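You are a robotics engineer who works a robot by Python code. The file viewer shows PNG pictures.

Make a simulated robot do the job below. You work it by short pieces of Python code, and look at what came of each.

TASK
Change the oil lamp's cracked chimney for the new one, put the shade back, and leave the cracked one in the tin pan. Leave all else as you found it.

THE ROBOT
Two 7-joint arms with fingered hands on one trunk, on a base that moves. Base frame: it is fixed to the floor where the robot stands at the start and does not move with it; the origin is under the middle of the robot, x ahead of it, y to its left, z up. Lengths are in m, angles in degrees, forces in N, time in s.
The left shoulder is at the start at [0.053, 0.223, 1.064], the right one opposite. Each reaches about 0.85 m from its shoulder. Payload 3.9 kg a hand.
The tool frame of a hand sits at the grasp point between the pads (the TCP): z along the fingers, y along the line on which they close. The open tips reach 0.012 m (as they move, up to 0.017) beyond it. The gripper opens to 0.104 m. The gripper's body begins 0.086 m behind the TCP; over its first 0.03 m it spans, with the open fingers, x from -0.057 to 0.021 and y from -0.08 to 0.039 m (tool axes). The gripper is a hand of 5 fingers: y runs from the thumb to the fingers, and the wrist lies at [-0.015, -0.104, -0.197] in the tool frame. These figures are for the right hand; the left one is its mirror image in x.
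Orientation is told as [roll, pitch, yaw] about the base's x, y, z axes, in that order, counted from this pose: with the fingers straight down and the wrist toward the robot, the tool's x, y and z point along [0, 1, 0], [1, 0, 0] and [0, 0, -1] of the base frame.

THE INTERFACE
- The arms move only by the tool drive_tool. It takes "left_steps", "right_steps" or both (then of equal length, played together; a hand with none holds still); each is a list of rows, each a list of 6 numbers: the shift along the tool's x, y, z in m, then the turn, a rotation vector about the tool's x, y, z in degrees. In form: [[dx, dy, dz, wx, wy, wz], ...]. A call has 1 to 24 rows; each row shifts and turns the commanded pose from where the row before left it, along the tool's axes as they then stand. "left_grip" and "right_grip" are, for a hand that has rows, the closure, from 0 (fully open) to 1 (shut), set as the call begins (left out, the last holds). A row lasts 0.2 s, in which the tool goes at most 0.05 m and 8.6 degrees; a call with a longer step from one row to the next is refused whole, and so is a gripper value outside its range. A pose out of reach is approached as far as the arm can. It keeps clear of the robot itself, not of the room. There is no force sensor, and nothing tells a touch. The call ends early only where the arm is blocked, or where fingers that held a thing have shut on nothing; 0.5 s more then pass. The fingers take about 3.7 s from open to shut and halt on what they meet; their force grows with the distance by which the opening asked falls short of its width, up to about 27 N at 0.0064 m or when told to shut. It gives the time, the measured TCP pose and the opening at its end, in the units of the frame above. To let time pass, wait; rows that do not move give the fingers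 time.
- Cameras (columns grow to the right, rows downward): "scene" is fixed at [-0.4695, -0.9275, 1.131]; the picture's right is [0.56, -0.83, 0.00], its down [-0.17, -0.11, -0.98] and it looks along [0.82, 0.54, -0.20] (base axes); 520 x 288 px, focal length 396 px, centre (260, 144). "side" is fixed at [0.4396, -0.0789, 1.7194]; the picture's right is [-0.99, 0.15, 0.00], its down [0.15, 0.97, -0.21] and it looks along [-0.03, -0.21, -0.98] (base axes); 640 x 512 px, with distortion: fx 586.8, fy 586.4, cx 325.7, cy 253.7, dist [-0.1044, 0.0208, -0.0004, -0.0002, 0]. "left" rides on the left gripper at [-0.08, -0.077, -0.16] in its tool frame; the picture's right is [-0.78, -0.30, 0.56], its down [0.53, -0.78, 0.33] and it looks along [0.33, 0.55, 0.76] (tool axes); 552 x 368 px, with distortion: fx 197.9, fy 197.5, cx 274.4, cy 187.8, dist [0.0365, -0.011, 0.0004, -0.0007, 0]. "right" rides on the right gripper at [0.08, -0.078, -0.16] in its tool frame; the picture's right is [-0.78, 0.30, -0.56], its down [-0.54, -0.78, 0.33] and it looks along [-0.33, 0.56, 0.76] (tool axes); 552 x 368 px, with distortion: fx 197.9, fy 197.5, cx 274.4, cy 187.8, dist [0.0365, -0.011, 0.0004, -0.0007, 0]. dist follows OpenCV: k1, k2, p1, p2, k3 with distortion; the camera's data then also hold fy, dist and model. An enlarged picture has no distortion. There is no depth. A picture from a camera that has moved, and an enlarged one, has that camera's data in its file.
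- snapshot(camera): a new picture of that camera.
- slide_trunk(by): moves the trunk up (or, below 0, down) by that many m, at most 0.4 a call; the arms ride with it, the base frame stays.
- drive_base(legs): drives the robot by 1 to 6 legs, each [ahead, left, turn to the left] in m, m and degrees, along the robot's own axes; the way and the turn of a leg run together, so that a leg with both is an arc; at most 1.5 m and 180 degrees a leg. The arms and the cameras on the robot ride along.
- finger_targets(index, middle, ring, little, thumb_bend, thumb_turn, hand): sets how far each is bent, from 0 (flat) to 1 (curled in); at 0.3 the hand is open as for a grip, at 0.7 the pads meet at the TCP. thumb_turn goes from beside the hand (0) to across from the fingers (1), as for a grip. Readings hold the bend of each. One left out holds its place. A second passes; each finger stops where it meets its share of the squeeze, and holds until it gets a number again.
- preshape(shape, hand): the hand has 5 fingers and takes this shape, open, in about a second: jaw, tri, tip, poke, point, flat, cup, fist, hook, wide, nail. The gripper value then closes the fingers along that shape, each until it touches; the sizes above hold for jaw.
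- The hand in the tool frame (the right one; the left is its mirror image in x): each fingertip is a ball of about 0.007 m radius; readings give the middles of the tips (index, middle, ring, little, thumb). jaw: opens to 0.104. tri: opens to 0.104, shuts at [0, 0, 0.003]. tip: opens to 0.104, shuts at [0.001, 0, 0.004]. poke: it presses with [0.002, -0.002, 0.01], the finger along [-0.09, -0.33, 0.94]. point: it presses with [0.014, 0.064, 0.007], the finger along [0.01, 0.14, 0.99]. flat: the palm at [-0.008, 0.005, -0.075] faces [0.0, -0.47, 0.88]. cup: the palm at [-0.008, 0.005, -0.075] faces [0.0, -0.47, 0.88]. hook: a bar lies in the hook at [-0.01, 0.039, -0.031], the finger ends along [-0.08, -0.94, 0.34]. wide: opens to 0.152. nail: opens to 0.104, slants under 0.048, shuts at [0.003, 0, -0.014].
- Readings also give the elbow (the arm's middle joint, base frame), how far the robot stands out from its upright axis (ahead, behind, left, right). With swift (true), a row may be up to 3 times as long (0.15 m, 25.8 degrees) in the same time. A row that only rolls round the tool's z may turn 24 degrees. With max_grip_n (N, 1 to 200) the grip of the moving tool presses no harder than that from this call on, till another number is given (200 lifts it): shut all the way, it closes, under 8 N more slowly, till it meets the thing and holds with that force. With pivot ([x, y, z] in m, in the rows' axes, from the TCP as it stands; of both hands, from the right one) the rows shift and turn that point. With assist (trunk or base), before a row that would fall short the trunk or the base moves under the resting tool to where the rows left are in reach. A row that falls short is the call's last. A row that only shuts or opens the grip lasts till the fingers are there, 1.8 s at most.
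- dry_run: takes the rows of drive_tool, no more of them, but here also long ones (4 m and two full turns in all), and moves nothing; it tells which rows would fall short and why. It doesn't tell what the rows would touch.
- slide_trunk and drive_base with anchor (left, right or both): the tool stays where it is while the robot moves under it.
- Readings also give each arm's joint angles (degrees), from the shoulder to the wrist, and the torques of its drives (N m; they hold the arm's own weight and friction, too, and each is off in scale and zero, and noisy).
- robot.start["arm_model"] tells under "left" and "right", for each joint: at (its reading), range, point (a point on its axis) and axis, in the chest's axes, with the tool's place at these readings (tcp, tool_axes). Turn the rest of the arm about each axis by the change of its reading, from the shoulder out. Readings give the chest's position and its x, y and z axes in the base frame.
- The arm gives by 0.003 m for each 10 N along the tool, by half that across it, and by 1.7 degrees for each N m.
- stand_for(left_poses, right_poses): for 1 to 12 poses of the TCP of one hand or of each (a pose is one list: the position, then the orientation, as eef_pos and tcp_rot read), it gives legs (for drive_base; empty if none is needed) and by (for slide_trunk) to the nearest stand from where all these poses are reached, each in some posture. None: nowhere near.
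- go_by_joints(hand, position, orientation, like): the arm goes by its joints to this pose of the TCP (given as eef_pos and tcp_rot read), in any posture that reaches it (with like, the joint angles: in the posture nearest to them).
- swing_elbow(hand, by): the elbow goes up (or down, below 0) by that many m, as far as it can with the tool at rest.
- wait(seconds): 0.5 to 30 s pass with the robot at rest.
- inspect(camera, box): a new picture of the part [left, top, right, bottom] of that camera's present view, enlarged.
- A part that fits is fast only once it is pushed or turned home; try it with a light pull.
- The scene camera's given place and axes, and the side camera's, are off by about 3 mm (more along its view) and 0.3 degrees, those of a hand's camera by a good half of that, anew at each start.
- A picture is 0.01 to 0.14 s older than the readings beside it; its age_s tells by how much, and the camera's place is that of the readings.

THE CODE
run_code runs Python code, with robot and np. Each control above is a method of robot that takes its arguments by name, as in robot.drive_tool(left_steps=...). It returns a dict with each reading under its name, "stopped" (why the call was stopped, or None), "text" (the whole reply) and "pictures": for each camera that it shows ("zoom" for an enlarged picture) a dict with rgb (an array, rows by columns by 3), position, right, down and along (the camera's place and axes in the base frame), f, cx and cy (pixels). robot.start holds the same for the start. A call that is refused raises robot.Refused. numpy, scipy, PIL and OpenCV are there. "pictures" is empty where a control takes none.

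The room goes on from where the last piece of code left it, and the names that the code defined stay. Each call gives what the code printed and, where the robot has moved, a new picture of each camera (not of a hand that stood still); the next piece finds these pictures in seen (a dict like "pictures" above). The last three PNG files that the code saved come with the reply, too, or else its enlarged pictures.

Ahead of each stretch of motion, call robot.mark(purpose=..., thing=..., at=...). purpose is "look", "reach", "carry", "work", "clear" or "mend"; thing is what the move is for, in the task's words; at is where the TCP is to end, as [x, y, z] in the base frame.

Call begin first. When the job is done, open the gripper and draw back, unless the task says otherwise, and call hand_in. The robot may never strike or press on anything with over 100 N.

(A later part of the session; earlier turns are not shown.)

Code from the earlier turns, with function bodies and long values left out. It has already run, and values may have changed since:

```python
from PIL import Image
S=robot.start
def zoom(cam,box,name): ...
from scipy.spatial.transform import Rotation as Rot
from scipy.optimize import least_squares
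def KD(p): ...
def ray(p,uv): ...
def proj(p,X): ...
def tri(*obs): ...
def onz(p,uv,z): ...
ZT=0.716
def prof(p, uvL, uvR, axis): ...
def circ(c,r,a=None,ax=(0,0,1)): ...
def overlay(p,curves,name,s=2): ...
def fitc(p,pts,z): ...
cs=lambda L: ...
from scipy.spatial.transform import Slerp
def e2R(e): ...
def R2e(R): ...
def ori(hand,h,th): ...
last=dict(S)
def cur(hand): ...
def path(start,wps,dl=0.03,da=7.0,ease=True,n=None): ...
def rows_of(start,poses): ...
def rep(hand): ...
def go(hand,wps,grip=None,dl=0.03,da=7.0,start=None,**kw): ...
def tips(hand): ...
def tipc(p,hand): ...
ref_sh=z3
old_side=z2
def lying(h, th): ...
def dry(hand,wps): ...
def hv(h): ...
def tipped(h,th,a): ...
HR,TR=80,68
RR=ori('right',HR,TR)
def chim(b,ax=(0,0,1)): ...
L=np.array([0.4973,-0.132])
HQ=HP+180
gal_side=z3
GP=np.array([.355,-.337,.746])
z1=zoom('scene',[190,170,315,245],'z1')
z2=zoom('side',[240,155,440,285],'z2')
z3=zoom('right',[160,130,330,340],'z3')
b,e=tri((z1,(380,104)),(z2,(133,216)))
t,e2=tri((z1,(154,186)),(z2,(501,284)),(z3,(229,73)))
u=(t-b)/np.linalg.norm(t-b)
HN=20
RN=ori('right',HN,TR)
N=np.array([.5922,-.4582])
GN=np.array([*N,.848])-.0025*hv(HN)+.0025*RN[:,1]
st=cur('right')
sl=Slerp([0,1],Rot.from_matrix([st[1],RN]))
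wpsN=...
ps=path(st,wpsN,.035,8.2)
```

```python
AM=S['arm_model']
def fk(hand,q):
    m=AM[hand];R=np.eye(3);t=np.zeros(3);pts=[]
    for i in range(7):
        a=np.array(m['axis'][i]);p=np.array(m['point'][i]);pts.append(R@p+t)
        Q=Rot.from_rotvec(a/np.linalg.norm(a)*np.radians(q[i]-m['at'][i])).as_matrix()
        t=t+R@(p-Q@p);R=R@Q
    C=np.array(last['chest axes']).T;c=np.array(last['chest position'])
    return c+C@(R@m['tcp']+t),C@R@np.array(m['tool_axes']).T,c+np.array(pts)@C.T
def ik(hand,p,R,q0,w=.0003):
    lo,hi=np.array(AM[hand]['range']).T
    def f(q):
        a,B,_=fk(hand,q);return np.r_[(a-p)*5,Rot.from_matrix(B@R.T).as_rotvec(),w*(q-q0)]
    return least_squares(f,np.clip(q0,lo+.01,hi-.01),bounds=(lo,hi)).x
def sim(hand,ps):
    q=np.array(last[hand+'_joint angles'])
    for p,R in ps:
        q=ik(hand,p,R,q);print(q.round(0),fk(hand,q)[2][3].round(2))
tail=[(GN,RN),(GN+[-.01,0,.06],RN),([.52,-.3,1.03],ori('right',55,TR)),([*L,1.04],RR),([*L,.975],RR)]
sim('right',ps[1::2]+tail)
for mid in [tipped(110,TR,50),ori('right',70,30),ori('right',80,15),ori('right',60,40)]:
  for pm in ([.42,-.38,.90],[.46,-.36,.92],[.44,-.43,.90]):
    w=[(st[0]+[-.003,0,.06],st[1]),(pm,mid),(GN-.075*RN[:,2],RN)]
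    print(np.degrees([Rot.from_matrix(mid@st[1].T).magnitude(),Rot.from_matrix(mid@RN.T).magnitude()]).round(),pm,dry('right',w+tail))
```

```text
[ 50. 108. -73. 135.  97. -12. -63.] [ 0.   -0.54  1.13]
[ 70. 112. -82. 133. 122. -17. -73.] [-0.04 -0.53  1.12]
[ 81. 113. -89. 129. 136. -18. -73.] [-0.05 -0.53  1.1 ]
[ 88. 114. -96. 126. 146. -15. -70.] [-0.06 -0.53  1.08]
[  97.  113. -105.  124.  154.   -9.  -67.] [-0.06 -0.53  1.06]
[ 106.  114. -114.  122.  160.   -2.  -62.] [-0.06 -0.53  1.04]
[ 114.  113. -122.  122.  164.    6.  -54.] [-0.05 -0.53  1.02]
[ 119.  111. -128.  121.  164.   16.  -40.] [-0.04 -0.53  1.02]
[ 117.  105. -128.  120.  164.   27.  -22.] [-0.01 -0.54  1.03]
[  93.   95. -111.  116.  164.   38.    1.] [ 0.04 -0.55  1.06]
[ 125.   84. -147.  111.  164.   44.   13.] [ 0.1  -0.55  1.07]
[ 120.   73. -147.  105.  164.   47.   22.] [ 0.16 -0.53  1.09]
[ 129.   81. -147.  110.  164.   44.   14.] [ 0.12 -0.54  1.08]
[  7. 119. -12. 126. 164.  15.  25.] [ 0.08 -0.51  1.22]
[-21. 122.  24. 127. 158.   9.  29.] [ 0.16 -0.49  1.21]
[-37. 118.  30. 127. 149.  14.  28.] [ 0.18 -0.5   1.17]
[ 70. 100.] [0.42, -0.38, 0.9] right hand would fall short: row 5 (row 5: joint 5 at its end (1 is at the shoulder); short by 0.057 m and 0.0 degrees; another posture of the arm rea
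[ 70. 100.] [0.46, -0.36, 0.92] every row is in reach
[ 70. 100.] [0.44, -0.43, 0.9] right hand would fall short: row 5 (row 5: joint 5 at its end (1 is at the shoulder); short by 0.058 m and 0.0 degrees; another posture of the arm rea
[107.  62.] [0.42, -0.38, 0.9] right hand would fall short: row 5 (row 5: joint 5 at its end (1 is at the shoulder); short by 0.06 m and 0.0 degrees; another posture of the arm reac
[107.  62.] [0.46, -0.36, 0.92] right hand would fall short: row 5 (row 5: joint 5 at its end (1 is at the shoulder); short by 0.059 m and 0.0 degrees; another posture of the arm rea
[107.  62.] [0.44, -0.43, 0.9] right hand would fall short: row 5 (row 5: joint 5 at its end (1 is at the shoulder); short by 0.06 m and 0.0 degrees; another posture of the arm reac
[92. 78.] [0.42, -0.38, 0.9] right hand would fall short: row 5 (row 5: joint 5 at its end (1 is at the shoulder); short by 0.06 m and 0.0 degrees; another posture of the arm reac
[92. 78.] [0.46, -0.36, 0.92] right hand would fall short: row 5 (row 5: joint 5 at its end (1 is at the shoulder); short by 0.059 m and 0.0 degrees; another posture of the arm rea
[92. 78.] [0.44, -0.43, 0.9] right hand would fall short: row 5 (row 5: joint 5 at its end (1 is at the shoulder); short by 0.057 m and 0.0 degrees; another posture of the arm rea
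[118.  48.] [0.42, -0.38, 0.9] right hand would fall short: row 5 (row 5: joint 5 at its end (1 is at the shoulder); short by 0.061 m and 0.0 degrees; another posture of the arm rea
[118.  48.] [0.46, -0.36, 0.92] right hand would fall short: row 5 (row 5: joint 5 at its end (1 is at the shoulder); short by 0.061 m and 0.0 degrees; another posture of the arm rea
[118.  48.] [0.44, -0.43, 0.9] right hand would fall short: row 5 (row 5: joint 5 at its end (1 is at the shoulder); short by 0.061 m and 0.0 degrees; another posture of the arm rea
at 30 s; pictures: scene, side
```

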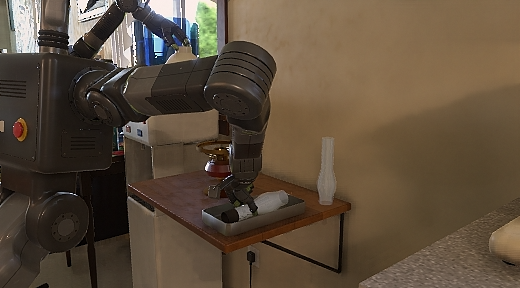

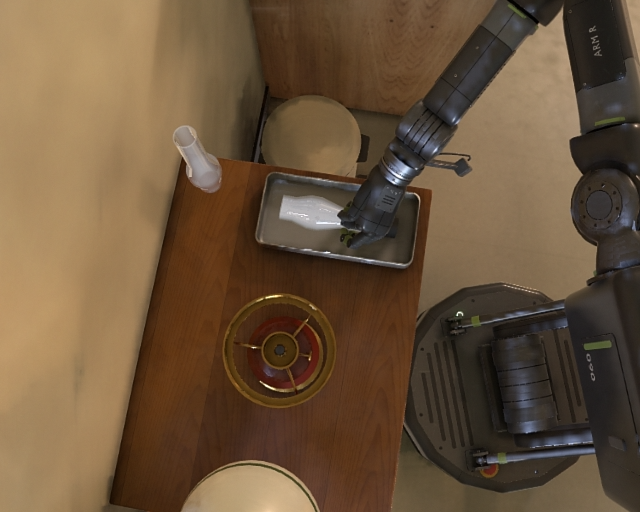

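```python
q0=np.array(last['right_joint angles'])
for hn,th in [(20,68),(10,68),(20,55),(20,45),(30,45)]:
  Rn=ori('right',hn,th)
  for seed in ([30,70,-30,115,80,-40,70],[35,90,-50,115,110,-40,20],[10,45,-20,115,60,-30,80]):
    q=ik('right',GN,Rn,np.array(seed,float));print(hn,th,q.round(0),fk('right',q)[2][3].round(2))
q1=ik('right',GN-.075*RN[:,2],RN,np.array([20,75,-35,125,40,-35,90.]))
qa=ik('right',st[0]+[0,0,.06],st[1],q0)
for s in np.linspace(0,1,9):
    q=qa+(q1-qa)*s;p,R,pts=fk('right',q);print(q.round(0),p.round(3),R[:,2].round(2),R[:,1].round(2),pts[3].round(2))
```

```text
20 68 [ 14.  33.  13. 105.  12. -45.  98.] [ 0.1  -0.41  0.8 ]
20 68 [ 104.   77. -127.  104.  164.   45.   15.] [ 0.14 -0.54  1.06]
20 68 [ 14.  33.  13. 105.  12. -45.  97.] [ 0.1 -0.4  0.8]
10 68 [ 16.  30.   9. 107.  -5. -53. 111.] [ 0.11 -0.39  0.79]
10 68 [ 17.  56. -17. 107. 164.  56. -27.] [ 0.1  -0.49  0.88]
10 68 [ 17.  26.  12. 107.  -5. -53. 105.] [ 0.11 -0.37  0.78]
20 55 [ 19.  53.  -3. 106.  16. -57. 112.] [ 0.11 -0.48  0.87]
20 55 [ 19.  46.   3. 106.  15. -59. 103.] [ 0.11 -0.46  0.85]
20 55 [ 19.  47.   2. 106.  15. -59. 104.] [ 0.11 -0.46  0.85]
20 45 [ 31.  63. -20. 104.  23. -64. 114.] [ 0.13 -0.51  0.93]
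20 45 [ 33.  65. -23. 104.  24. -64. 116.] [ 0.13 -0.51  0.94]
20 45 [ 27.  54.  -9. 104.  21. -68. 104.] [ 0.13 -0.49  0.89]
30 45 [ 28.  67. -18. 102.  34. -53. 104.] [ 0.12 -0.52  0.94]
30 45 [ 29.  68. -19. 102.  34. -53. 104.] [ 0.12 -0.52  0.95]
30 45 [ 25.  60.  -8. 102.  32. -57.  96.] [ 0.12 -0.5   0.91]
[ 47. 108. -68. 135.  94. -14. -62.] [ 0.354 -0.338  0.808] [ 0.49 -0.16 -0.86] [0.31 0.95 0.  ] [ 0.01 -0.54  1.13]
[ 41. 100. -57. 133.  84. -18. -40.] [ 0.384 -0.308  0.81 ] [ 0.43 -0.09 -0.9 ] [0.39 0.92 0.1 ] [ 0.04 -0.55  1.11]
[ 35.  92. -46. 131.  75. -22. -19.] [ 0.416 -0.281  0.817] [ 0.38 -0.01 -0.93] [0.52 0.83 0.21] [ 0.07 -0.55  1.07]
[ 28.  84. -34. 128.  65. -26.   2.] [ 0.449 -0.261  0.831] [ 0.35  0.1  -0.93] [0.67 0.67 0.32] [ 0.08 -0.55  1.03]
[ 22.  77. -23. 126.  56. -29.  24.] [ 0.482 -0.256  0.849] [ 0.35  0.24 -0.91] [0.81 0.41 0.42] [ 0.09 -0.54  0.99]
[ 16.  69. -12. 123.  46. -33.  45.] [ 0.514 -0.273  0.869] [ 0.41  0.37 -0.83] [0.88 0.06 0.46] [ 0.09 -0.52  0.95]
[  9.  61.  -1. 121.  37. -37.  66.] [ 0.538 -0.316  0.884] [ 0.53  0.47 -0.71] [ 0.85 -0.34  0.41] [ 0.08 -0.51  0.91]
[  3.  53.  10. 118.  27. -41.  88.] [ 0.546 -0.389  0.888] [ 0.7   0.47 -0.54] [ 0.66 -0.71  0.24] [ 0.05 -0.49  0.87]
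[ -3.  45.  22. 116.  18. -45. 109.] [ 0.525 -0.485  0.876] [ 0.87  0.32 -0.37] [ 0.34 -0.94 -0.  ] [ 0.02 -0.46  0.84]
at 30 s; pictures: none, as the robot has not moved
```

```python
HN,TN=22,55;RN=ori('right',HN,TN);RN2=ori('right',70,TN)
GN=np.array([*N,.853])-.0025*hv(HN)+.0025*RN[:,1]
tail=[(GN,RN),(GN+[-.01,0,.06],RN),([.52,-.3,1.03],ori('right',50,TN)),([*L,1.04],RN2),([*L,.98],RN2)]
q1=ik('right',GN-.075*RN[:,2],RN,np.array([15,60,-10,115,25,-50,105.]))
def Rs(s): return fk('right',qa+(q1-qa)*s)[1]
box=np.array([[x,y,z] for x in(-.058,-.02,.024) for y in(-.055,0,.06) for z in(-.13,-.06,.011)])
def clr(ps):
    for p,R in ps:
        B=p+box@R.T
        print(p.round(3),'lamp %.3f new %.3f low %.3f wall %.3f'%(np.linalg.norm(B[:,:2]-L,axis=1).min()-.081,np.linalg.norm(B[:,:2]-N,axis=1).min()-.018,B[:,2].min(),((np.array([.6365,-.5207])-B[:,:2])@[.9534,-.3016]).min()))
wpsN=[(st[0]+[0,0,.06],st[1]),([.41,-.335,.86],Rs(.3)),([.465,-.345,.895],Rs(.58)),([.505,-.41,.915],Rs(.84)),(GN-.075*RN[:,2],RN),(GN-.04*RN[:,2],RN)]
ps=path(st,wpsN,.04,8.4);print(len(ps))
clr(ps);sim('right',ps[1::2]+tail)
print(dry('right',wpsN+tail))
print(dry('right',ps[1::2]+tail))
```

```text
23
[ 0.354 -0.338  0.769] lamp 0.100 new 0.190 low 0.747 wall 0.269
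[ 0.354 -0.338  0.807] lamp 0.100 new 0.190 low 0.785 wall 0.269
[ 0.369 -0.337  0.834] lamp 0.099 new 0.180 low 0.811 wall 0.249
[ 0.386 -0.336  0.845] lamp 0.091 new 0.164 low 0.822 wall 0.226
[ 0.402 -0.335  0.855] lamp 0.079 new 0.150 low 0.831 wall 0.206
[ 0.416 -0.335  0.865] lamp 0.073 new 0.139 low 0.840 wall 0.188
[ 0.429 -0.336  0.873] lamp 0.071 new 0.122 low 0.848 wall 0.172
[ 0.44  -0.338  0.881] lamp 0.074 new 0.106 low 0.855 wall 0.159
[ 0.451 -0.34   0.887] lamp 0.080 new 0.091 low 0.862 wall 0.147
[ 0.46  -0.343  0.892] lamp 0.090 new 0.078 low 0.863 wall 0.138
[ 0.469 -0.347  0.897] lamp 0.102 new 0.066 low 0.862 wall 0.131
[ 0.476 -0.353  0.902] lamp 0.116 new 0.055 low 0.862 wall 0.126
[ 0.482 -0.363  0.906] lamp 0.124 new 0.045 low 0.861 wall 0.121
[ 0.488 -0.374  0.91 ] lamp 0.128 new 0.038 low 0.861 wall 0.117
[ 0.494 -0.386  0.913] lamp 0.132 new 0.036 low 0.861 wall 0.113
[ 0.5   -0.399  0.914] lamp 0.138 new 0.029 low 0.861 wall 0.105
[ 0.506 -0.413  0.915] lamp 0.146 new 0.021 low 0.860 wall 0.094
[ 0.511 -0.428  0.914] lamp 0.158 new 0.006 low 0.858 wall 0.085
[ 0.514 -0.444  0.912] lamp 0.172 new 0.012 low 0.855 wall 0.078
[ 0.518 -0.462  0.909] lamp 0.189 new 0.031 low 0.853 wall 0.071
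[ 0.526 -0.48   0.902] lamp 0.208 new 0.029 low 0.848 wall 0.061
[ 0.549 -0.479  0.885] lamp 0.211 new 0.007 low 0.831 wall 0.040
[ 0.56  -0.474  0.876] lamp 0.208 new -0.005 low 0.822 wall 0.031
[ 47. 108. -68. 135.  94. -14. -62.] [ 0.01 -0.54  1.13]
[ 50. 104. -58. 132.  97. -26. -43.] [ 0.02 -0.54  1.12]
[ 52.  99. -53. 127.  93. -30. -22.] [ 0.04 -0.55  1.1 ]
[ 53.  97. -51. 125.  86. -31.  -0.] [ 0.05 -0.55  1.09]
[ 55.  96. -51. 124.  75. -31.  23.] [ 0.05 -0.55  1.09]
[ 56.  96. -53. 124.  63. -31.  49.] [ 0.05 -0.55  1.09]
[ 58.  97. -57. 124.  52. -31.  72.] [ 0.04 -0.55  1.09]
[ 61.  97. -60. 123.  42. -33.  95.] [ 0.04 -0.55  1.09]
[ 63.  97. -64. 121.  33. -35. 117.] [ 0.04 -0.55  1.08]
[ 63.  96. -68. 119.  24. -40. 137.] [ 0.04 -0.55  1.08]
[ 62.  89. -68. 113.  19. -44. 148.] [ 0.08 -0.55  1.06]
[ 62.  79. -69. 105.  16. -46. 148.] [ 0.12 -0.54  1.02]
[ 67.  83. -66. 110.  26. -50. 140.] [ 0.11 -0.54  1.04]
[ 80.  85. -56. 127.  58. -52. 112.] [ 0.1  -0.55  1.06]
[ 86.  65. -58. 131.  59. -59. 111.] [ 0.21 -0.51  1.04]
[ 77.  66. -62. 133.  47. -53. 114.] [ 0.19 -0.51  1.02]
every row is in reach
every row is in reach
at 30 s; pictures: scene, side
```

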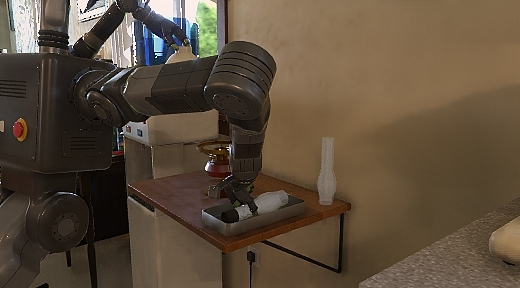

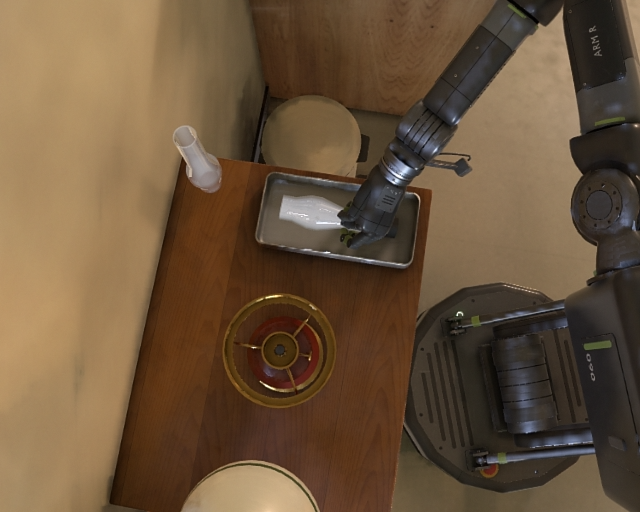

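```python
wpsN=[(st[0]+[0,0,.06],st[1]),([.405,-.335,.86],Rs(.3)),([.452,-.345,.895],Rs(.58)),([.483,-.413,.92],Rs(.84)),(GN-.085*RN[:,2],RN),(GN-.04*RN[:,2],RN)]
ps=path(st,wpsN,.04,8.3);print(len(ps))
t=dry('right',ps[1::2]+tail);print(t);clr(ps[13:])
mx=max(np.linalg.norm(r[3:]) for r in rows_of(st,ps));print(mx)
if t.startswith('every') and mx<8.55:
    robot.mark(purpose='clear',thing='cracked chimney',at=(st[0]+[0,0,.06]).tolist())
    r=robot.drive_tool(right_steps=[[0]*6],right_grip=0.36);last.update(r);rep('right')
    robot.mark(purpose='reach',thing='new chimney',at=GN.tolist())
    go('right',wpsN,dl=.04,da=8.3)
    z1=zoom('scene',[280,120,370,215],'z1')
    z2=zoom('side',[150,90,280,210],'z2')
    z3=zoom('right',[160,130,330,340],'z3')
    overlay(z1,chim([*N,ZT])+tipc(z1,'right'),'o1');overlay(z2,chim([*N,ZT])+tipc(z2,'right'),'o2');overlay(z3,chim([*N,ZT])+tipc(z3,'right'),'o3')
```

```text
23
every row is in reach
[ 0.47  -0.378  0.914] lamp 0.136 new 0.056 low 0.865 wall 0.135
[ 0.474 -0.391  0.917] lamp 0.140 new 0.055 low 0.866 wall 0.132
[ 0.479 -0.405  0.92 ] lamp 0.146 new 0.048 low 0.865 wall 0.123
[ 0.486 -0.419  0.92 ] lamp 0.154 new 0.033 low 0.864 wall 0.112
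[ 0.491 -0.435  0.919] lamp 0.165 new 0.026 low 0.862 wall 0.102
[ 0.497 -0.452  0.916] lamp 0.180 new 0.032 low 0.860 wall 0.092
[ 0.505 -0.47   0.913] lamp 0.197 new 0.047 low 0.857 wall 0.082
[ 0.523 -0.487  0.904] lamp 0.216 new 0.035 low 0.850 wall 0.063
[ 0.549 -0.48   0.885] lamp 0.212 new 0.008 low 0.831 wall 0.040
[ 0.56  -0.474  0.876] lamp 0.208 new -0.005 low 0.822 wall 0.031
8.17997667928766
t 31.3 stopped None
  eef_pos [0.3542, -0.3377, 0.7457]
  tcp_rot [-30.8, 0.0, 72.3]
  opening 0.0674
  bend [0.44, 0.45, 0.96, 0.98, 0.44, 0.99]
  fingertips [[0.0094, 0.0402, 0.0043], [-0.0088, 0.0408, 0.0043], [-0.0251, -0.0076, -0.0567], [-0.0375, -0.0076, -0.0642], [0.0004, -0.0417, 0.0027]]
  joint angles [39.0, 100.9, -70.1, 131.2, 65.5, -8.0, -40.5]
  joint torques [4.08, 9.88, 5.29, 1.49, 0.05, 0.9, 0.07]
  elbow [0.0341, -0.5461, 1.1069]
t 36.4 stopped None
  eef_pos [0.5604, -0.4738, 0.8765]
  tcp_rot [54.7, 0.2, -67.8]
  opening 0.0674
  bend [0.44, 0.45, 0.95, 0.96, 0.44, 0.99]
  fingertips [[0.0094, 0.0402, 0.0043], [-0.0088, 0.0408, 0.0043], [-0.0251, -0.0076, -0.0567], [-0.0367, -0.0079, -0.0622], [0.0004, -0.0417, 0.0027]]
  joint angles [59.8, 86.5, -65.2, 111.7, 19.4, -45.7, 146.7]
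  joint torques [8.11, 8.47, 7.39, 0.51, -0.81, 0.13, -0.02]
  elbow [0.086, -0.5471, 1.0457]
z1 (288, 520, 3) {'position': array([-0.4695, -0.9275,  1.131 ]), 'right': array([ 0.555 , -0.8318,  0.    ]), 'down': array([-0.1655, -0.1104, -0.98  ]), 'along': array([ 0.8152,  0.5439, -0.1989]), 'f': 1199.4, 'cx': 62.9, 'cy': 72.8, 'age_s': 0.084}
z2 (512, 640, 3) {'position': array([ 0.4396, -0.0789,  1.7194]), 'right': array([-0.9883,  0.1522,  0.    ]), 'down': array([ 0.1487,  0.9655, -0.2136]), 'along': array([-0.0325, -0.2111, -0.9769]), 'f': 2445.8, 'cx': 787.9, 'cy': 694.5, 'age_s': 0.093}
z3 (372, 552, 3) {'position': array([ 0.4541, -0.4342,  1.0351]), 'right': array([-0.7248, -0.6145, -0.3116]), 'down': array([-0.328 ,  0.7055, -0.6283]), 'along': array([ 0.6059, -0.3532, -0.7128]), 'f': 355.2, 'cx': 327.5, 'cy': 103.5, 'age_s': 0.023}
at 36 s; pictures: scene, right, side, o1.png, o2.png, o3.png
```

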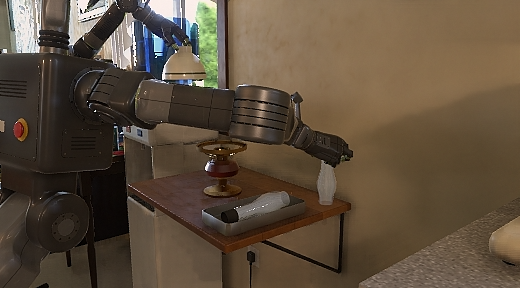

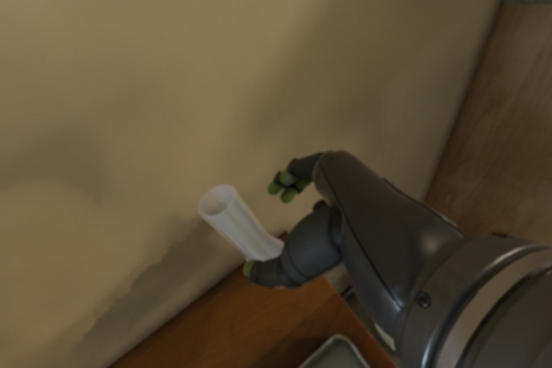

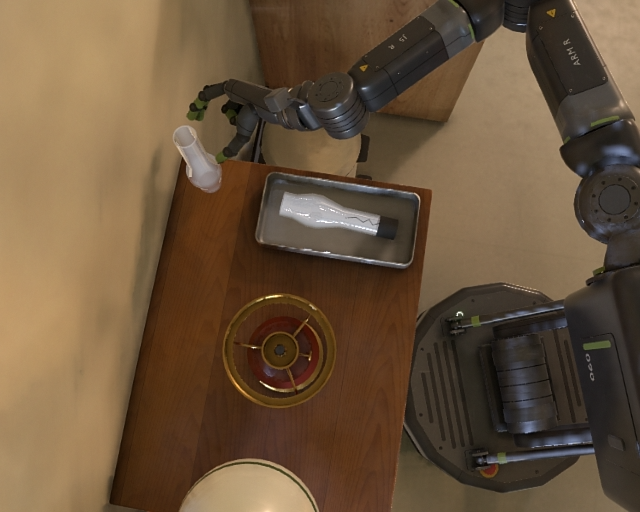

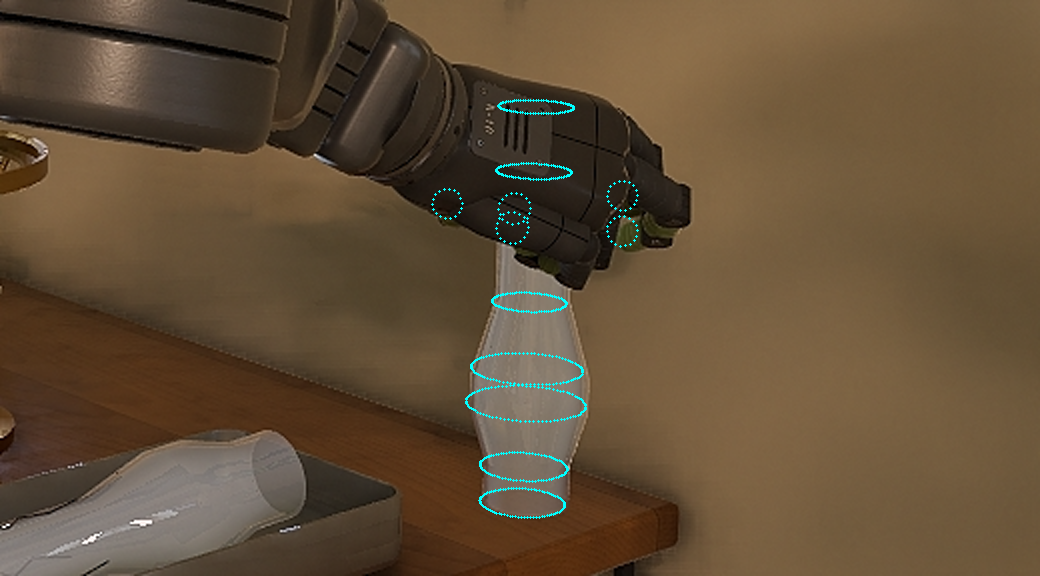

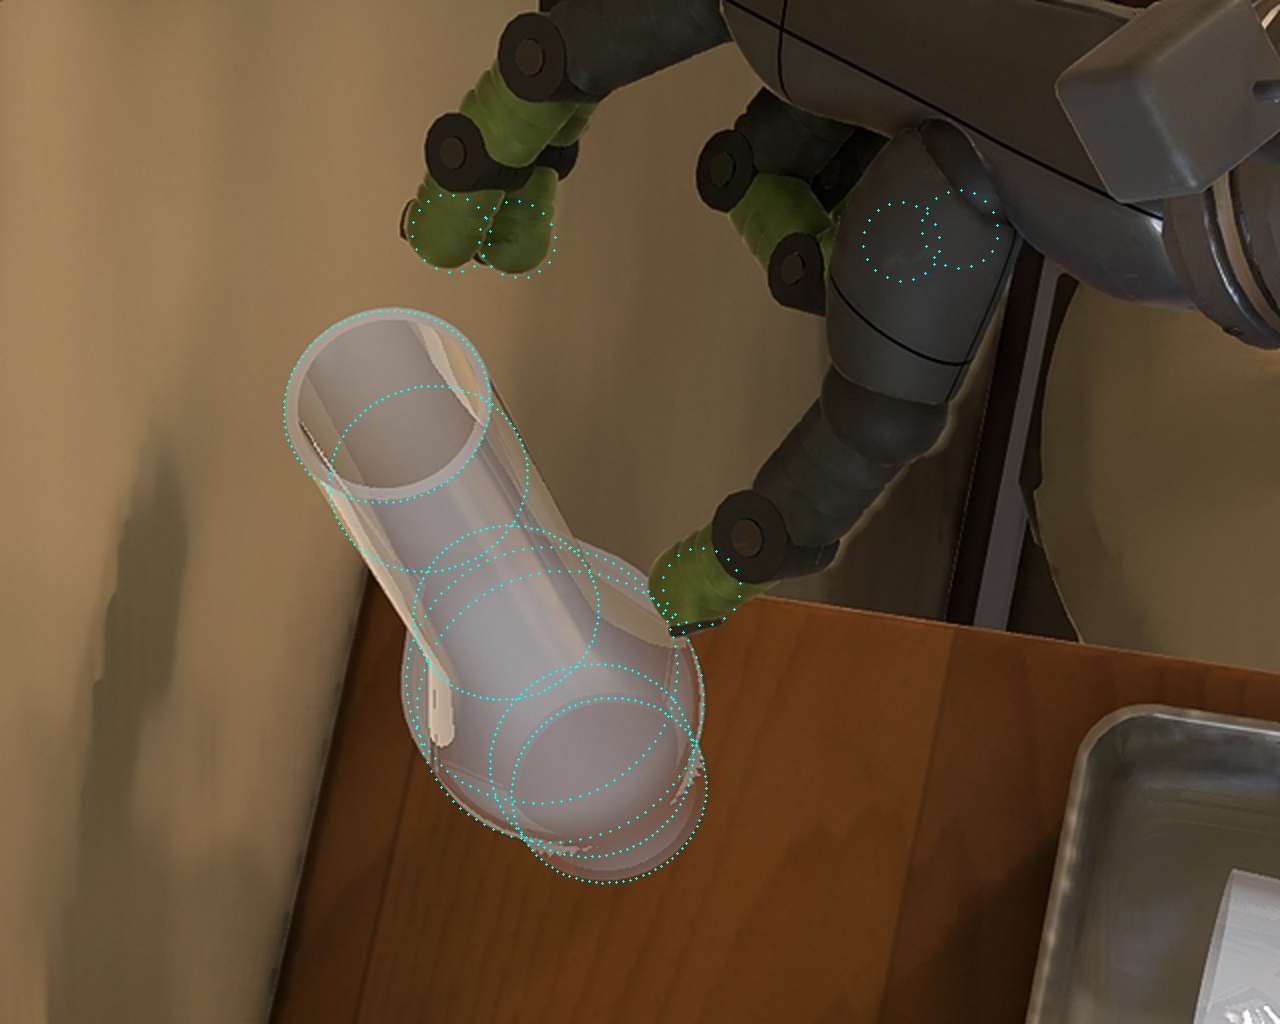

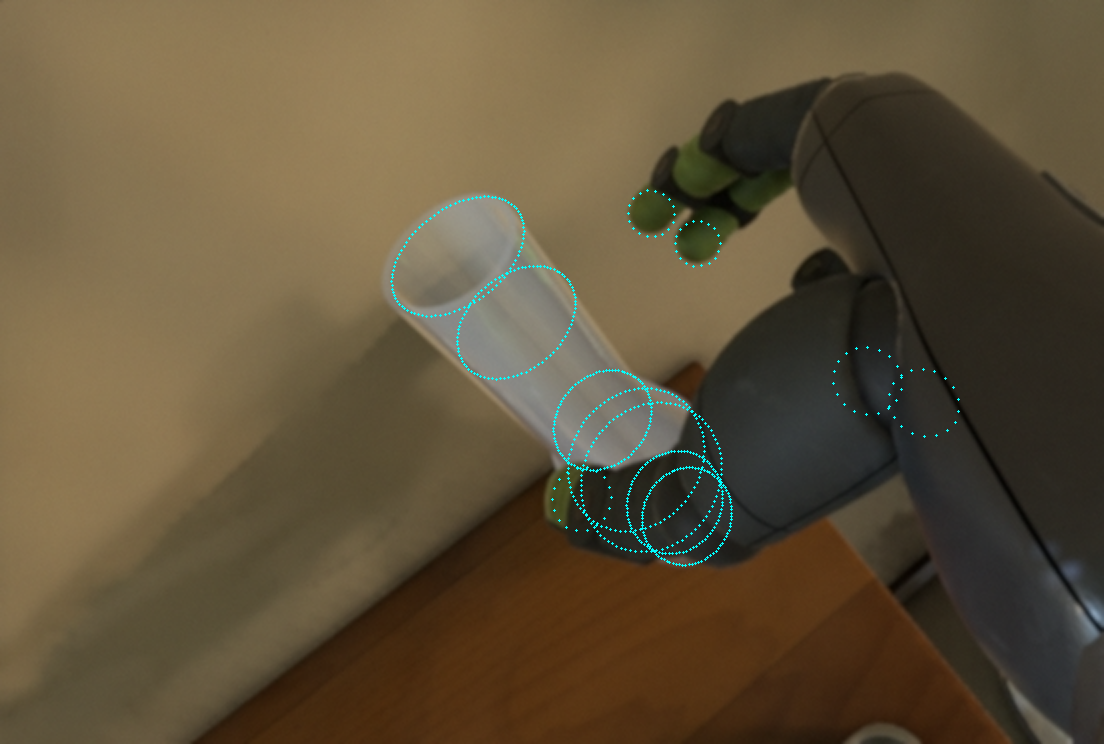

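```python
N=np.array([.5917,-.4577])
GN=np.array([*N,.853])-.003*hv(HN)+.002*RN[:,1]
robot.mark(purpose='reach',thing='new chimney',at=GN.tolist())
go('right',[(GN,RN)],grip=0.48,dl=0.012)
print(GN)
r=robot.drive_tool(right_steps=[[0]*6],right_grip=1.0,max_grip_n=10);last.update(r);rep('right')
print(tips('right'))
z1=zoom('scene',[280,120,370,215],'z1')
z2=zoom('side',[150,90,280,210],'z2')
z3=zoom('right',[160,130,330,340],'z3')
overlay(z2,chim([*N,ZT])[::6]+tipc(z2,'right'),'z2',1)
```

```text
t 38.5 stopped None
  eef_pos [0.5898, -0.4604, 0.8515]
  tcp_rot [55.1, -0.1, -68.1]
  opening 0.0538
  bend [0.49, 0.49, 0.95, 0.96, 0.49, 1.0]
  fingertips [[0.0085, 0.0338, 0.0042], [-0.0084, 0.0338, 0.0037], [-0.025, -0.0075, -0.0554], [-0.0358, -0.0084, -0.0621], [-0.0004, -0.0357, 0.0036]]
  joint angles [59.0, 79.1, -65.2, 106.5, 15.3, -47.3, 147.7]
  joint torques [10.12, 8.42, 7.73, 0.53, -0.67, 0.13, -0.07]
  elbow [0.121, -0.541, 1.0186]
[ 0.5897 -0.4607  0.853 ]
t 40.4 stopped None
  eef_pos [0.5897, -0.4605, 0.8514]
  tcp_rot [55.1, -0.1, -68.1]
  opening 0.0285
  bend [0.6, 0.6, 0.98, 0.99, 0.58, 1.0]
  fingertips [[0.009, 0.0192, 0.0041], [-0.0092, 0.0218, 0.0045], [-0.0247, -0.0074, -0.0598], [-0.0358, -0.0077, -0.0656], [-0.0004, -0.0229, 0.0027]]
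  joint angles [59.0, 79.1, -65.2, 106.5, 15.3, -47.3, 147.7]
  joint torques [9.94, 8.14, 7.95, 0.33, -0.74, 0.17, -0.02]
  elbow [0.121, -0.541, 1.0186]
[[ 0.6048 -0.4751  0.8565]
 [ 0.5964 -0.4813  0.8413]
 [ 0.5283 -0.4772  0.8653]
 [ 0.5179 -0.481   0.8596]
 [ 0.583  -0.4385  0.8495]]
z1 (288, 520, 3) {'position': array([-0.4695, -0.9275,  1.131 ]), 'right': array([ 0.555 , -0.8318,  0.    ]), 'down': array([-0.1655, -0.1104, -0.98  ]), 'along': array([ 0.8152,  0.5439, -0.1989]), 'f': 1199.4, 'cx': 62.9, 'cy': 72.8, 'age_s': 0.097}
z2 (512, 640, 3) {'position': array([ 0.4396, -0.0789,  1.7194]), 'right': array([-0.9883,  0.1522,  0.    ]), 'down': array([ 0.1487,  0.9655, -0.2136]), 'along': array([-0.0325, -0.2111, -0.9769]), 'f': 2445.8, 'cx': 787.9, 'cy': 694.5, 'age_s': 0.106}
z3 (372, 552, 3) {'position': array([ 0.4831, -0.4199,  1.0101]), 'right': array([-0.7271, -0.6089, -0.3172]), 'down': array([-0.3186,  0.7084, -0.6298]), 'along': array([ 0.6082, -0.3569, -0.7091]), 'f': 355.2, 'cx': 327.5, 'cy': 103.5, 'age_s': 0.036}
at 40 s; pictures: scene, right, side, z1.png, z3.png, z2.png
```

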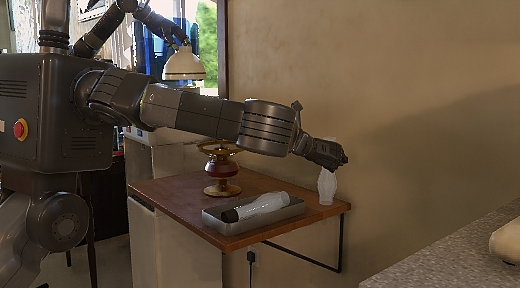

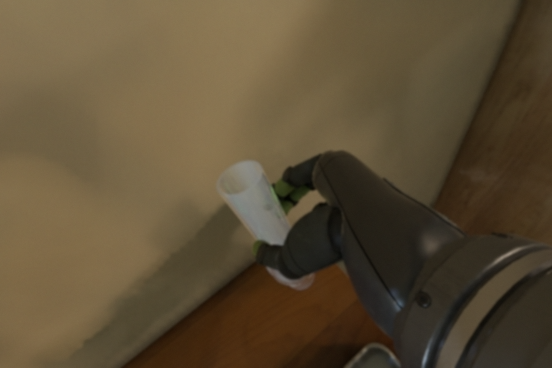

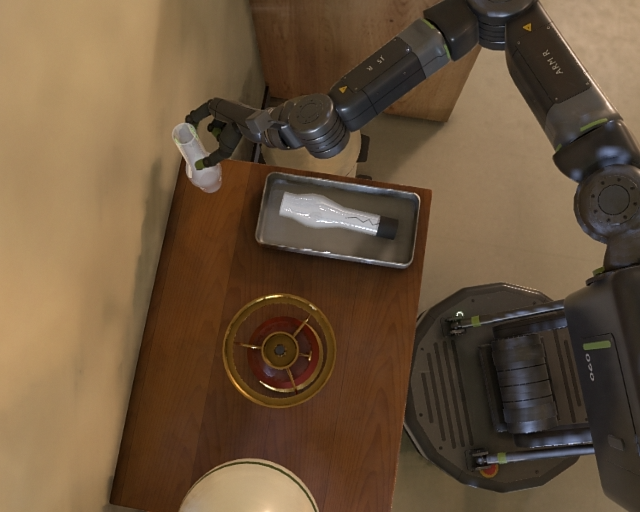

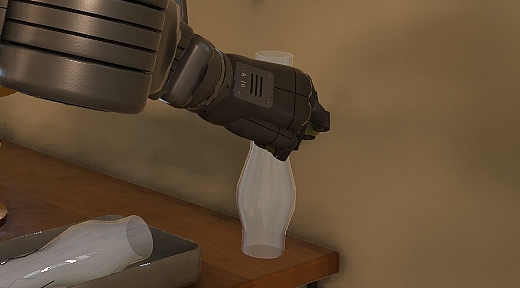

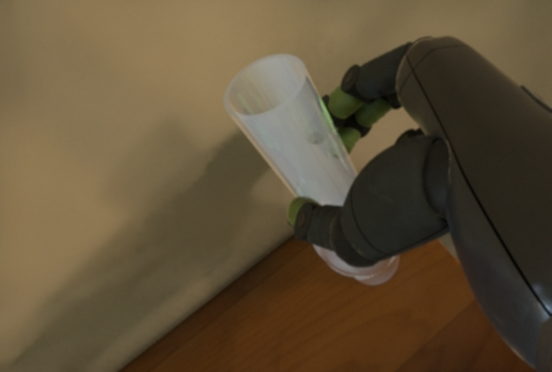

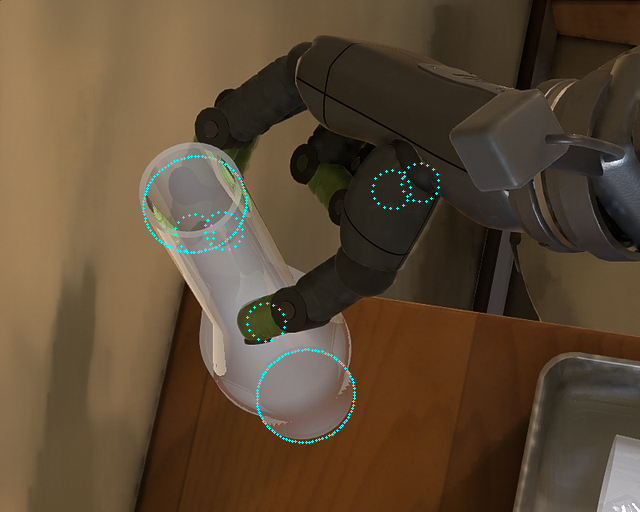

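```python
GNm=cur('right');p,R=GNm
G=np.array([.4975,-.1322])
GI=np.array([*G,.9825])-.003*hv(70)+.001*RN2[:,1]
wps=[(p+[-.006,.003,.05],R),([.555,-.385,1.015],ori('right',36,TN)),([.52,-.26,1.05],ori('right',56,TN)),(GI+[0,0,.055],RN2)]
t=dry('right',wps+[(GI,RN2)]);print(t)
if t.startswith('every'):
    robot.mark(purpose='carry',thing='new chimney',at=GI.tolist())
    go('right',wps,dl=.028)
    z1=zoom('scene',[180,60,265,170],'z1')
    z2=zoom('side',[225,285,325,395],'z2')
    z3=zoom('left',[335,245,490,335],'z3')
```

```text
every row is in reach
t 45.2 stopped None
  eef_pos [0.4989, -0.1349, 1.0386]
  tcp_rot [55.2, 0.1, -20.0]
  opening 0.028
  bend [0.6, 0.59, 1.0, 1.0, 0.58, 1.0]
  fingertips [[0.009, 0.0192, 0.0041], [-0.0092, 0.0218, 0.0045], [-0.0257, -0.0045, -0.0659], [-0.0372, -0.007, -0.0714], [-0.0004, -0.0229, 0.0027]]
  joint angles [82.9, 63.9, -54.4, 130.8, 59.2, -60.8, 109.6]
  joint torques [11.05, 2.45, 6.87, -0.6, -0.73, 1.04, 0.0]
  elbow [0.2102, -0.5087, 1.0313]
z1 (288, 520, 3) {'position': array([-0.4695, -0.9275,  1.131 ]), 'right': array([ 0.555 , -0.8318,  0.    ]), 'down': array([-0.1655, -0.1104, -0.98  ]), 'along': array([ 0.8152,  0.5439, -0.1989]), 'f': 1035.8, 'cx': 358.2, 'cy': 219.9, 'age_s': 0.113}
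z2 (512, 640, 3) {'position': array([ 0.4396, -0.0789,  1.7194]), 'right': array([-0.9883,  0.1522,  0.    ]), 'down': array([ 0.1487,  0.9655, -0.2136]), 'along': array([-0.0325, -0.2111, -0.9769]), 'f': 2696.6, 'cx': 554.9, 'cy': -144.2, 'age_s': 0.121}
z3 (372, 552, 3) {'position': array([0.4584, 0.0861, 1.3621]), 'right': array([-0.1275, -0.9918,  0.0064]), 'down': array([-0.805 ,  0.0997, -0.5848]), 'along': array([ 0.5794, -0.0797, -0.8111]), 'f': 725.4, 'cx': -218.3, 'cy': -181.4, 'age_s': 0.026}
at 45 s; pictures: scene, right, side, z1.png, z2.png, z3.png
```

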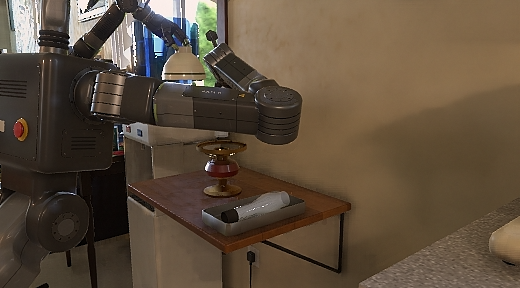

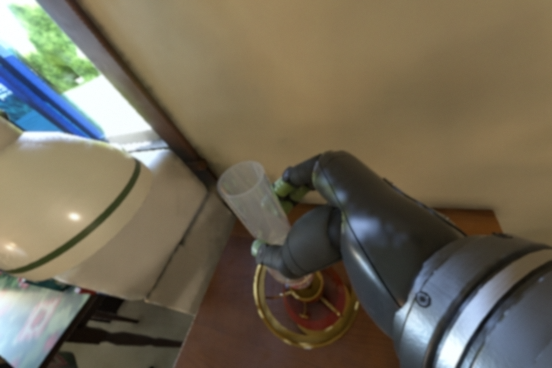

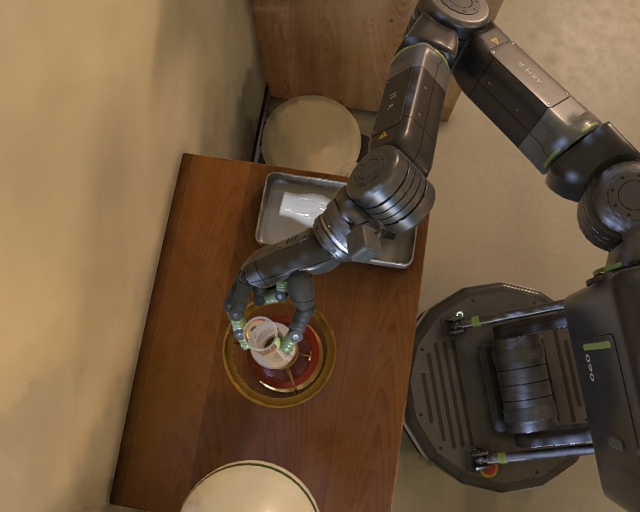

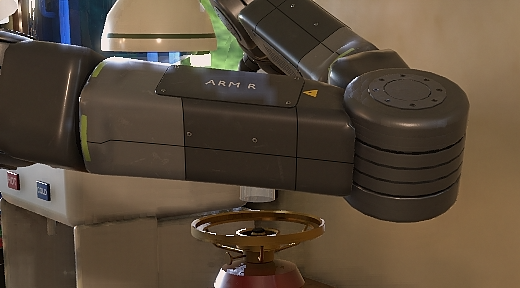

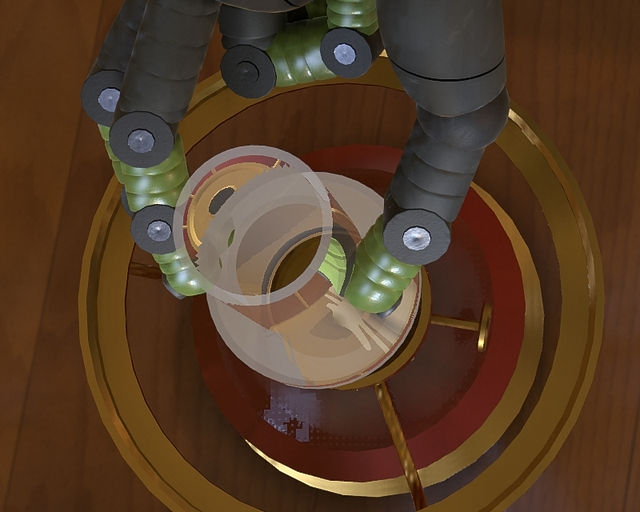

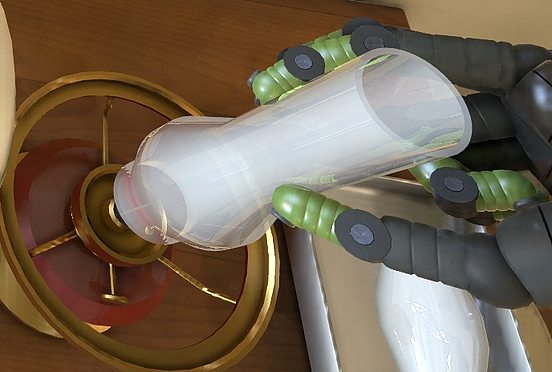

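```python
zb_=cur('right')[0][2]-.135
tp=fitc(z2,[(173,225),(253,145),(333,225),(253,305)],zb_+.202)
bu=fitc(z2,[(207,285),(312,171),(422,283),(315,388),(238,358),(370,188)],zb_+.056)
print('top',tp,'bulge',bu)
print('ring',fitc(z2,[(79,314),(604,314),(525,128),(168,510),(516,510)],.876))
z1=zoom('scene',[205,128,240,160],'z1')
tpp=np.array([*tp[0][:2],zb_+.202]);bup=np.array([*bu[0][:2],zb_+.056]);u=(tpp-bup)/np.linalg.norm(tpp-bup);b=bup-.056*u
print(b,u)
Gs=np.array([.4981,-.1327])
gc=[circ([*Gs,.864],.0271)]
overlay(z1,chim(b,u)[:1]+gc,'o1');overlay(z2,[chim(b,u)[i] for i in (0,2,6)]+gc,'o2');overlay(z3,[chim(b,u)[i] for i in (0,2,6)]+gc,'o3')
```

```text
top (array([ 0.4997, -0.1375,  0.018 ]), np.float64(0.0001)) bulge (array([ 0.4991, -0.1339,  0.0299]), np.float64(0.0004))
ring (array([ 0.4983, -0.1293,  0.0803]), np.float64(0.001))
z1 (288, 520, 3) {'position': array([-0.4695, -0.9275,  1.131 ]), 'right': array([ 0.555 , -0.8318,  0.    ]), 'down': array([-0.1655, -0.1104, -0.98  ]), 'along': array([ 0.8152,  0.5439, -0.1989]), 'f': 3560.7, 'cx': 597.5, 'cy': 144.0, 'age_s': 0.113}
[ 0.4988 -0.1325  0.9036] [ 0.0042 -0.0252  0.9997]
at 45 s; pictures: o1.png, o2.png, o3.png
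```

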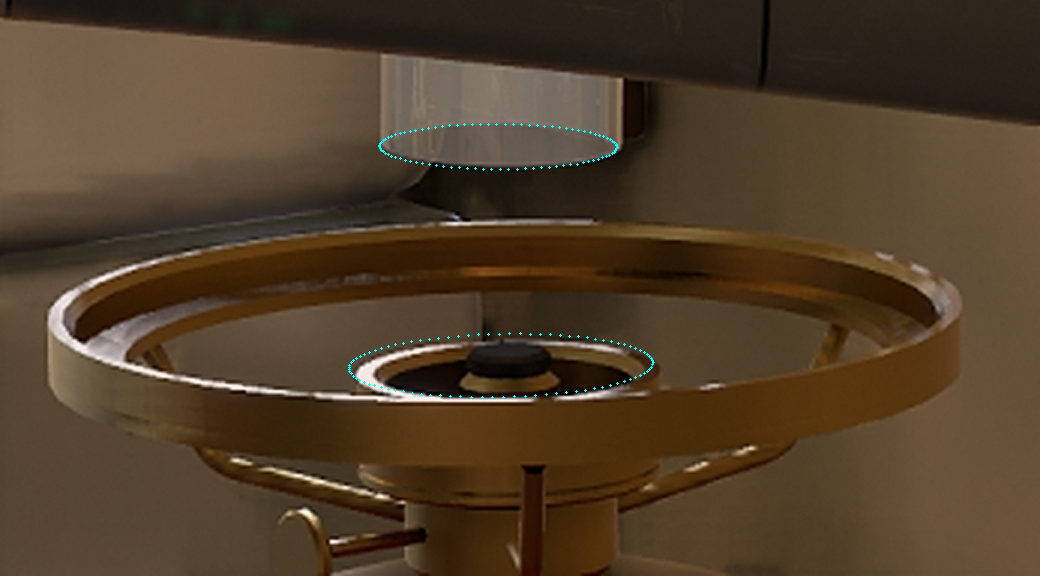

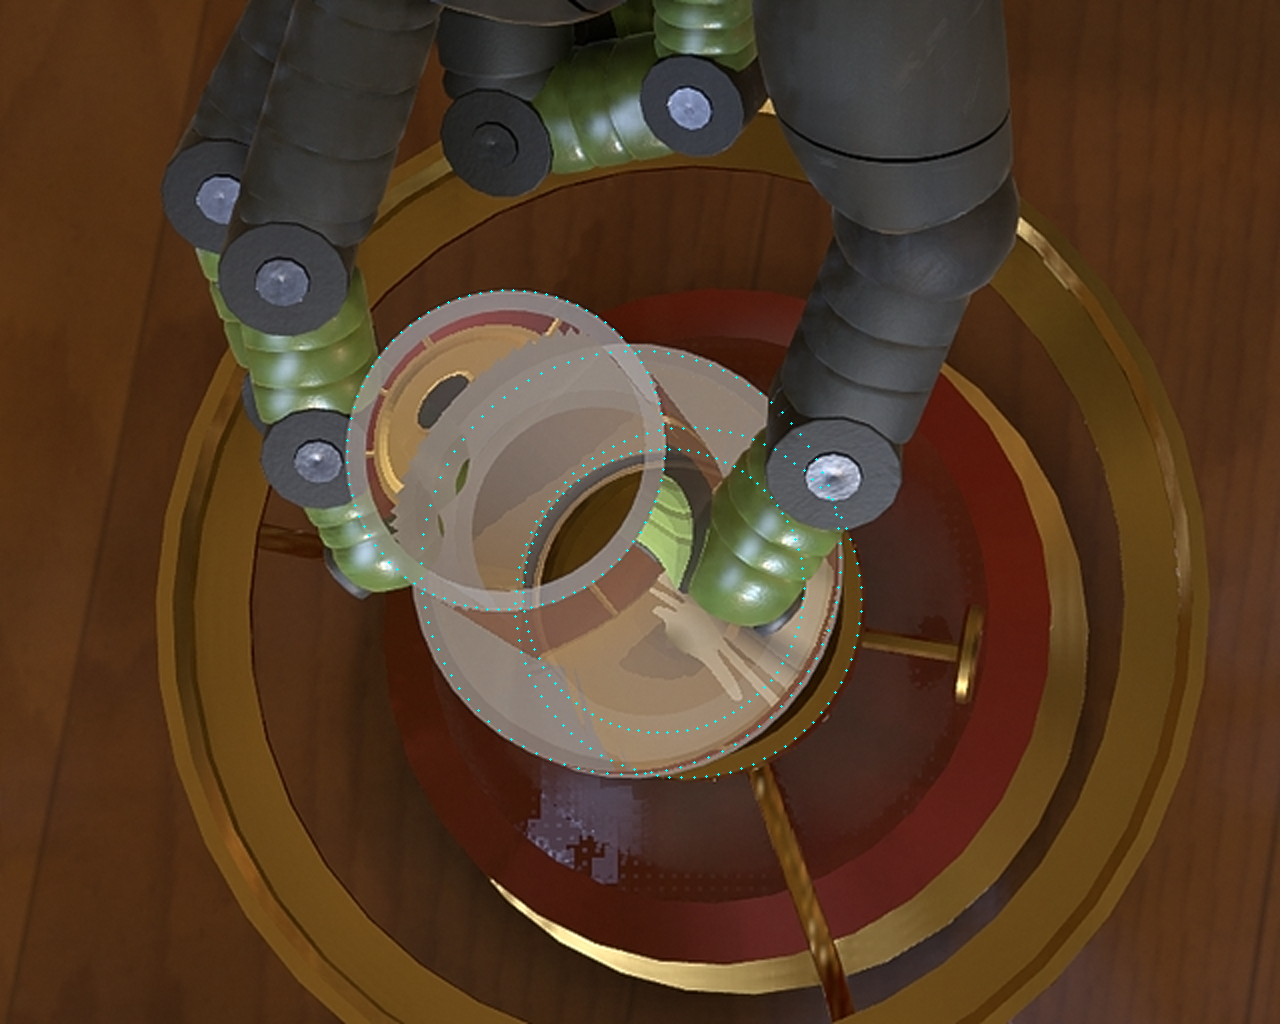

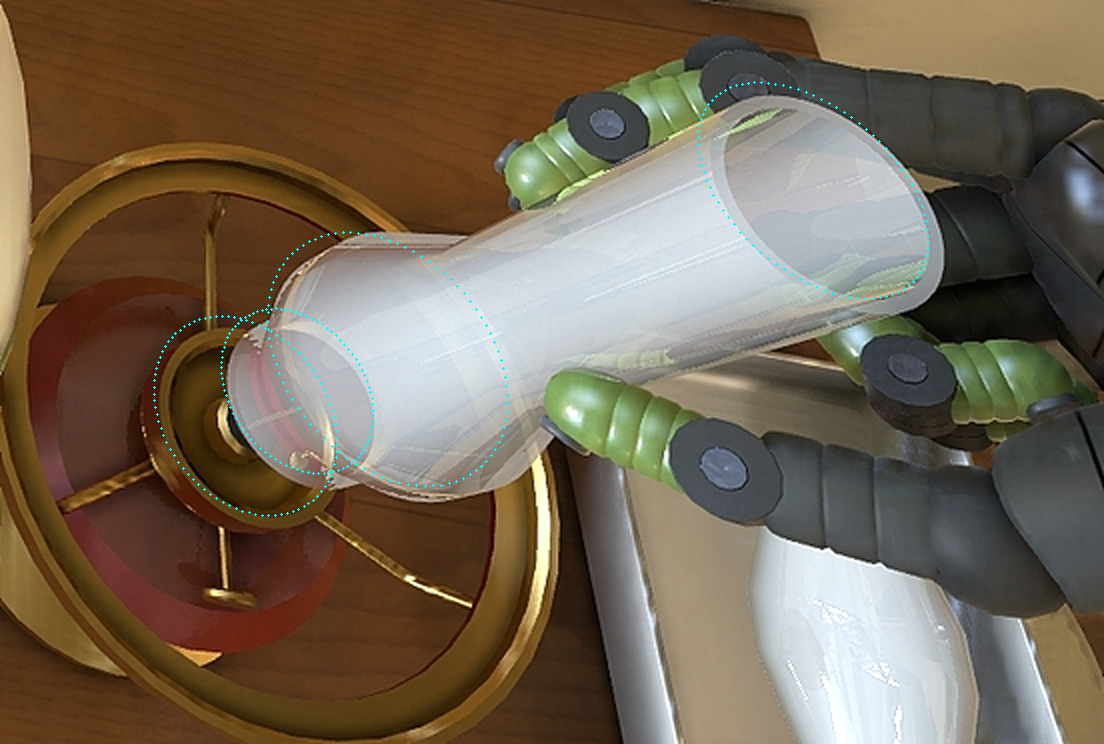

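```python
p,R=cur('right');bT=R.T@(b-p);uT=R.T@u
RI=Rot.align_vectors([[0,0,1]],[u])[0].as_matrix()@R
Gs=np.array([.4981,-.1329])
def tcpI(z): return np.array([*Gs,z])-RI@bT
robot.mark(purpose='carry',thing='new chimney',at=tcpI(.8455).tolist())
go('right',[(tcpI(.867),RI)],dl=.009)
p,R=cur('right');print(tcpI(.867),'bottom',p+R@bT,R@uT)
z1=zoom('scene',[205,128,240,160],'z1')
z2=zoom('side',[225,285,325,395],'z2')
z3=zoom('left',[335,255,440,335],'z3')
overlay(z2,[chim(p+R@bT,R@uT)[i] for i in (2,6)],'z2',1)
```

```text
t 46.9 stopped None
  eef_pos [0.4975, -0.1343, 1.0019]
  tcp_rot [53.9, -0.7, -20.0]
  opening 0.0288
  bend [0.6, 0.6, 1.0, 1.0, 0.58, 1.0]
  fingertips [[0.009, 0.0192, 0.0041], [-0.0092, 0.0218, 0.0045], [-0.0257, -0.0045, -0.0659], [-0.0372, -0.007, -0.0714], [-0.0004, -0.0229, 0.0027]]
  joint angles [77.6, 64.3, -56.4, 132.8, 51.8, -58.6, 111.2]
  joint torques [11.31, 1.97, 6.91, -0.62, -0.66, 0.82, 0.01]
  elbow [0.2047, -0.5124, 1.0167]
[ 0.4976 -0.1319  1.002 ] bottom [ 0.4981 -0.1354  0.8669] [-0.0011  0.0009  1.    ]
z1 (288, 520, 3) {'position': array([-0.4695, -0.9275,  1.131 ]), 'right': array([ 0.555 , -0.8318,  0.    ]), 'down': array([-0.1655, -0.1104, -0.98  ]), 'along': array([ 0.8152,  0.5439, -0.1989]), 'f': 3560.7, 'cx': 597.5, 'cy': 144.0, 'age_s': 0.085}
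z2 (512, 640, 3) {'position': array([ 0.4396, -0.0789,  1.7194]), 'right': array([-0.9883,  0.1522,  0.    ]), 'down': array([ 0.1487,  0.9655, -0.2136]), 'along': array([-0.0325, -0.2111, -0.9769]), 'f': 2696.6, 'cx': 554.9, 'cy': -144.2, 'age_s': 0.094}
z3 (372, 552, 3) {'position': array([0.4582, 0.086 , 1.3621]), 'right': array([-0.1277, -0.9918,  0.0063]), 'down': array([-0.8049,  0.0999, -0.5849]), 'along': array([ 0.5795, -0.0798, -0.8111]), 'f': 934.5, 'cx': -248.0, 'cy': -311.2, 'age_s': 0.031}
at 47 s; pictures: scene, right, side, z1.png, z3.png, z2.png
```

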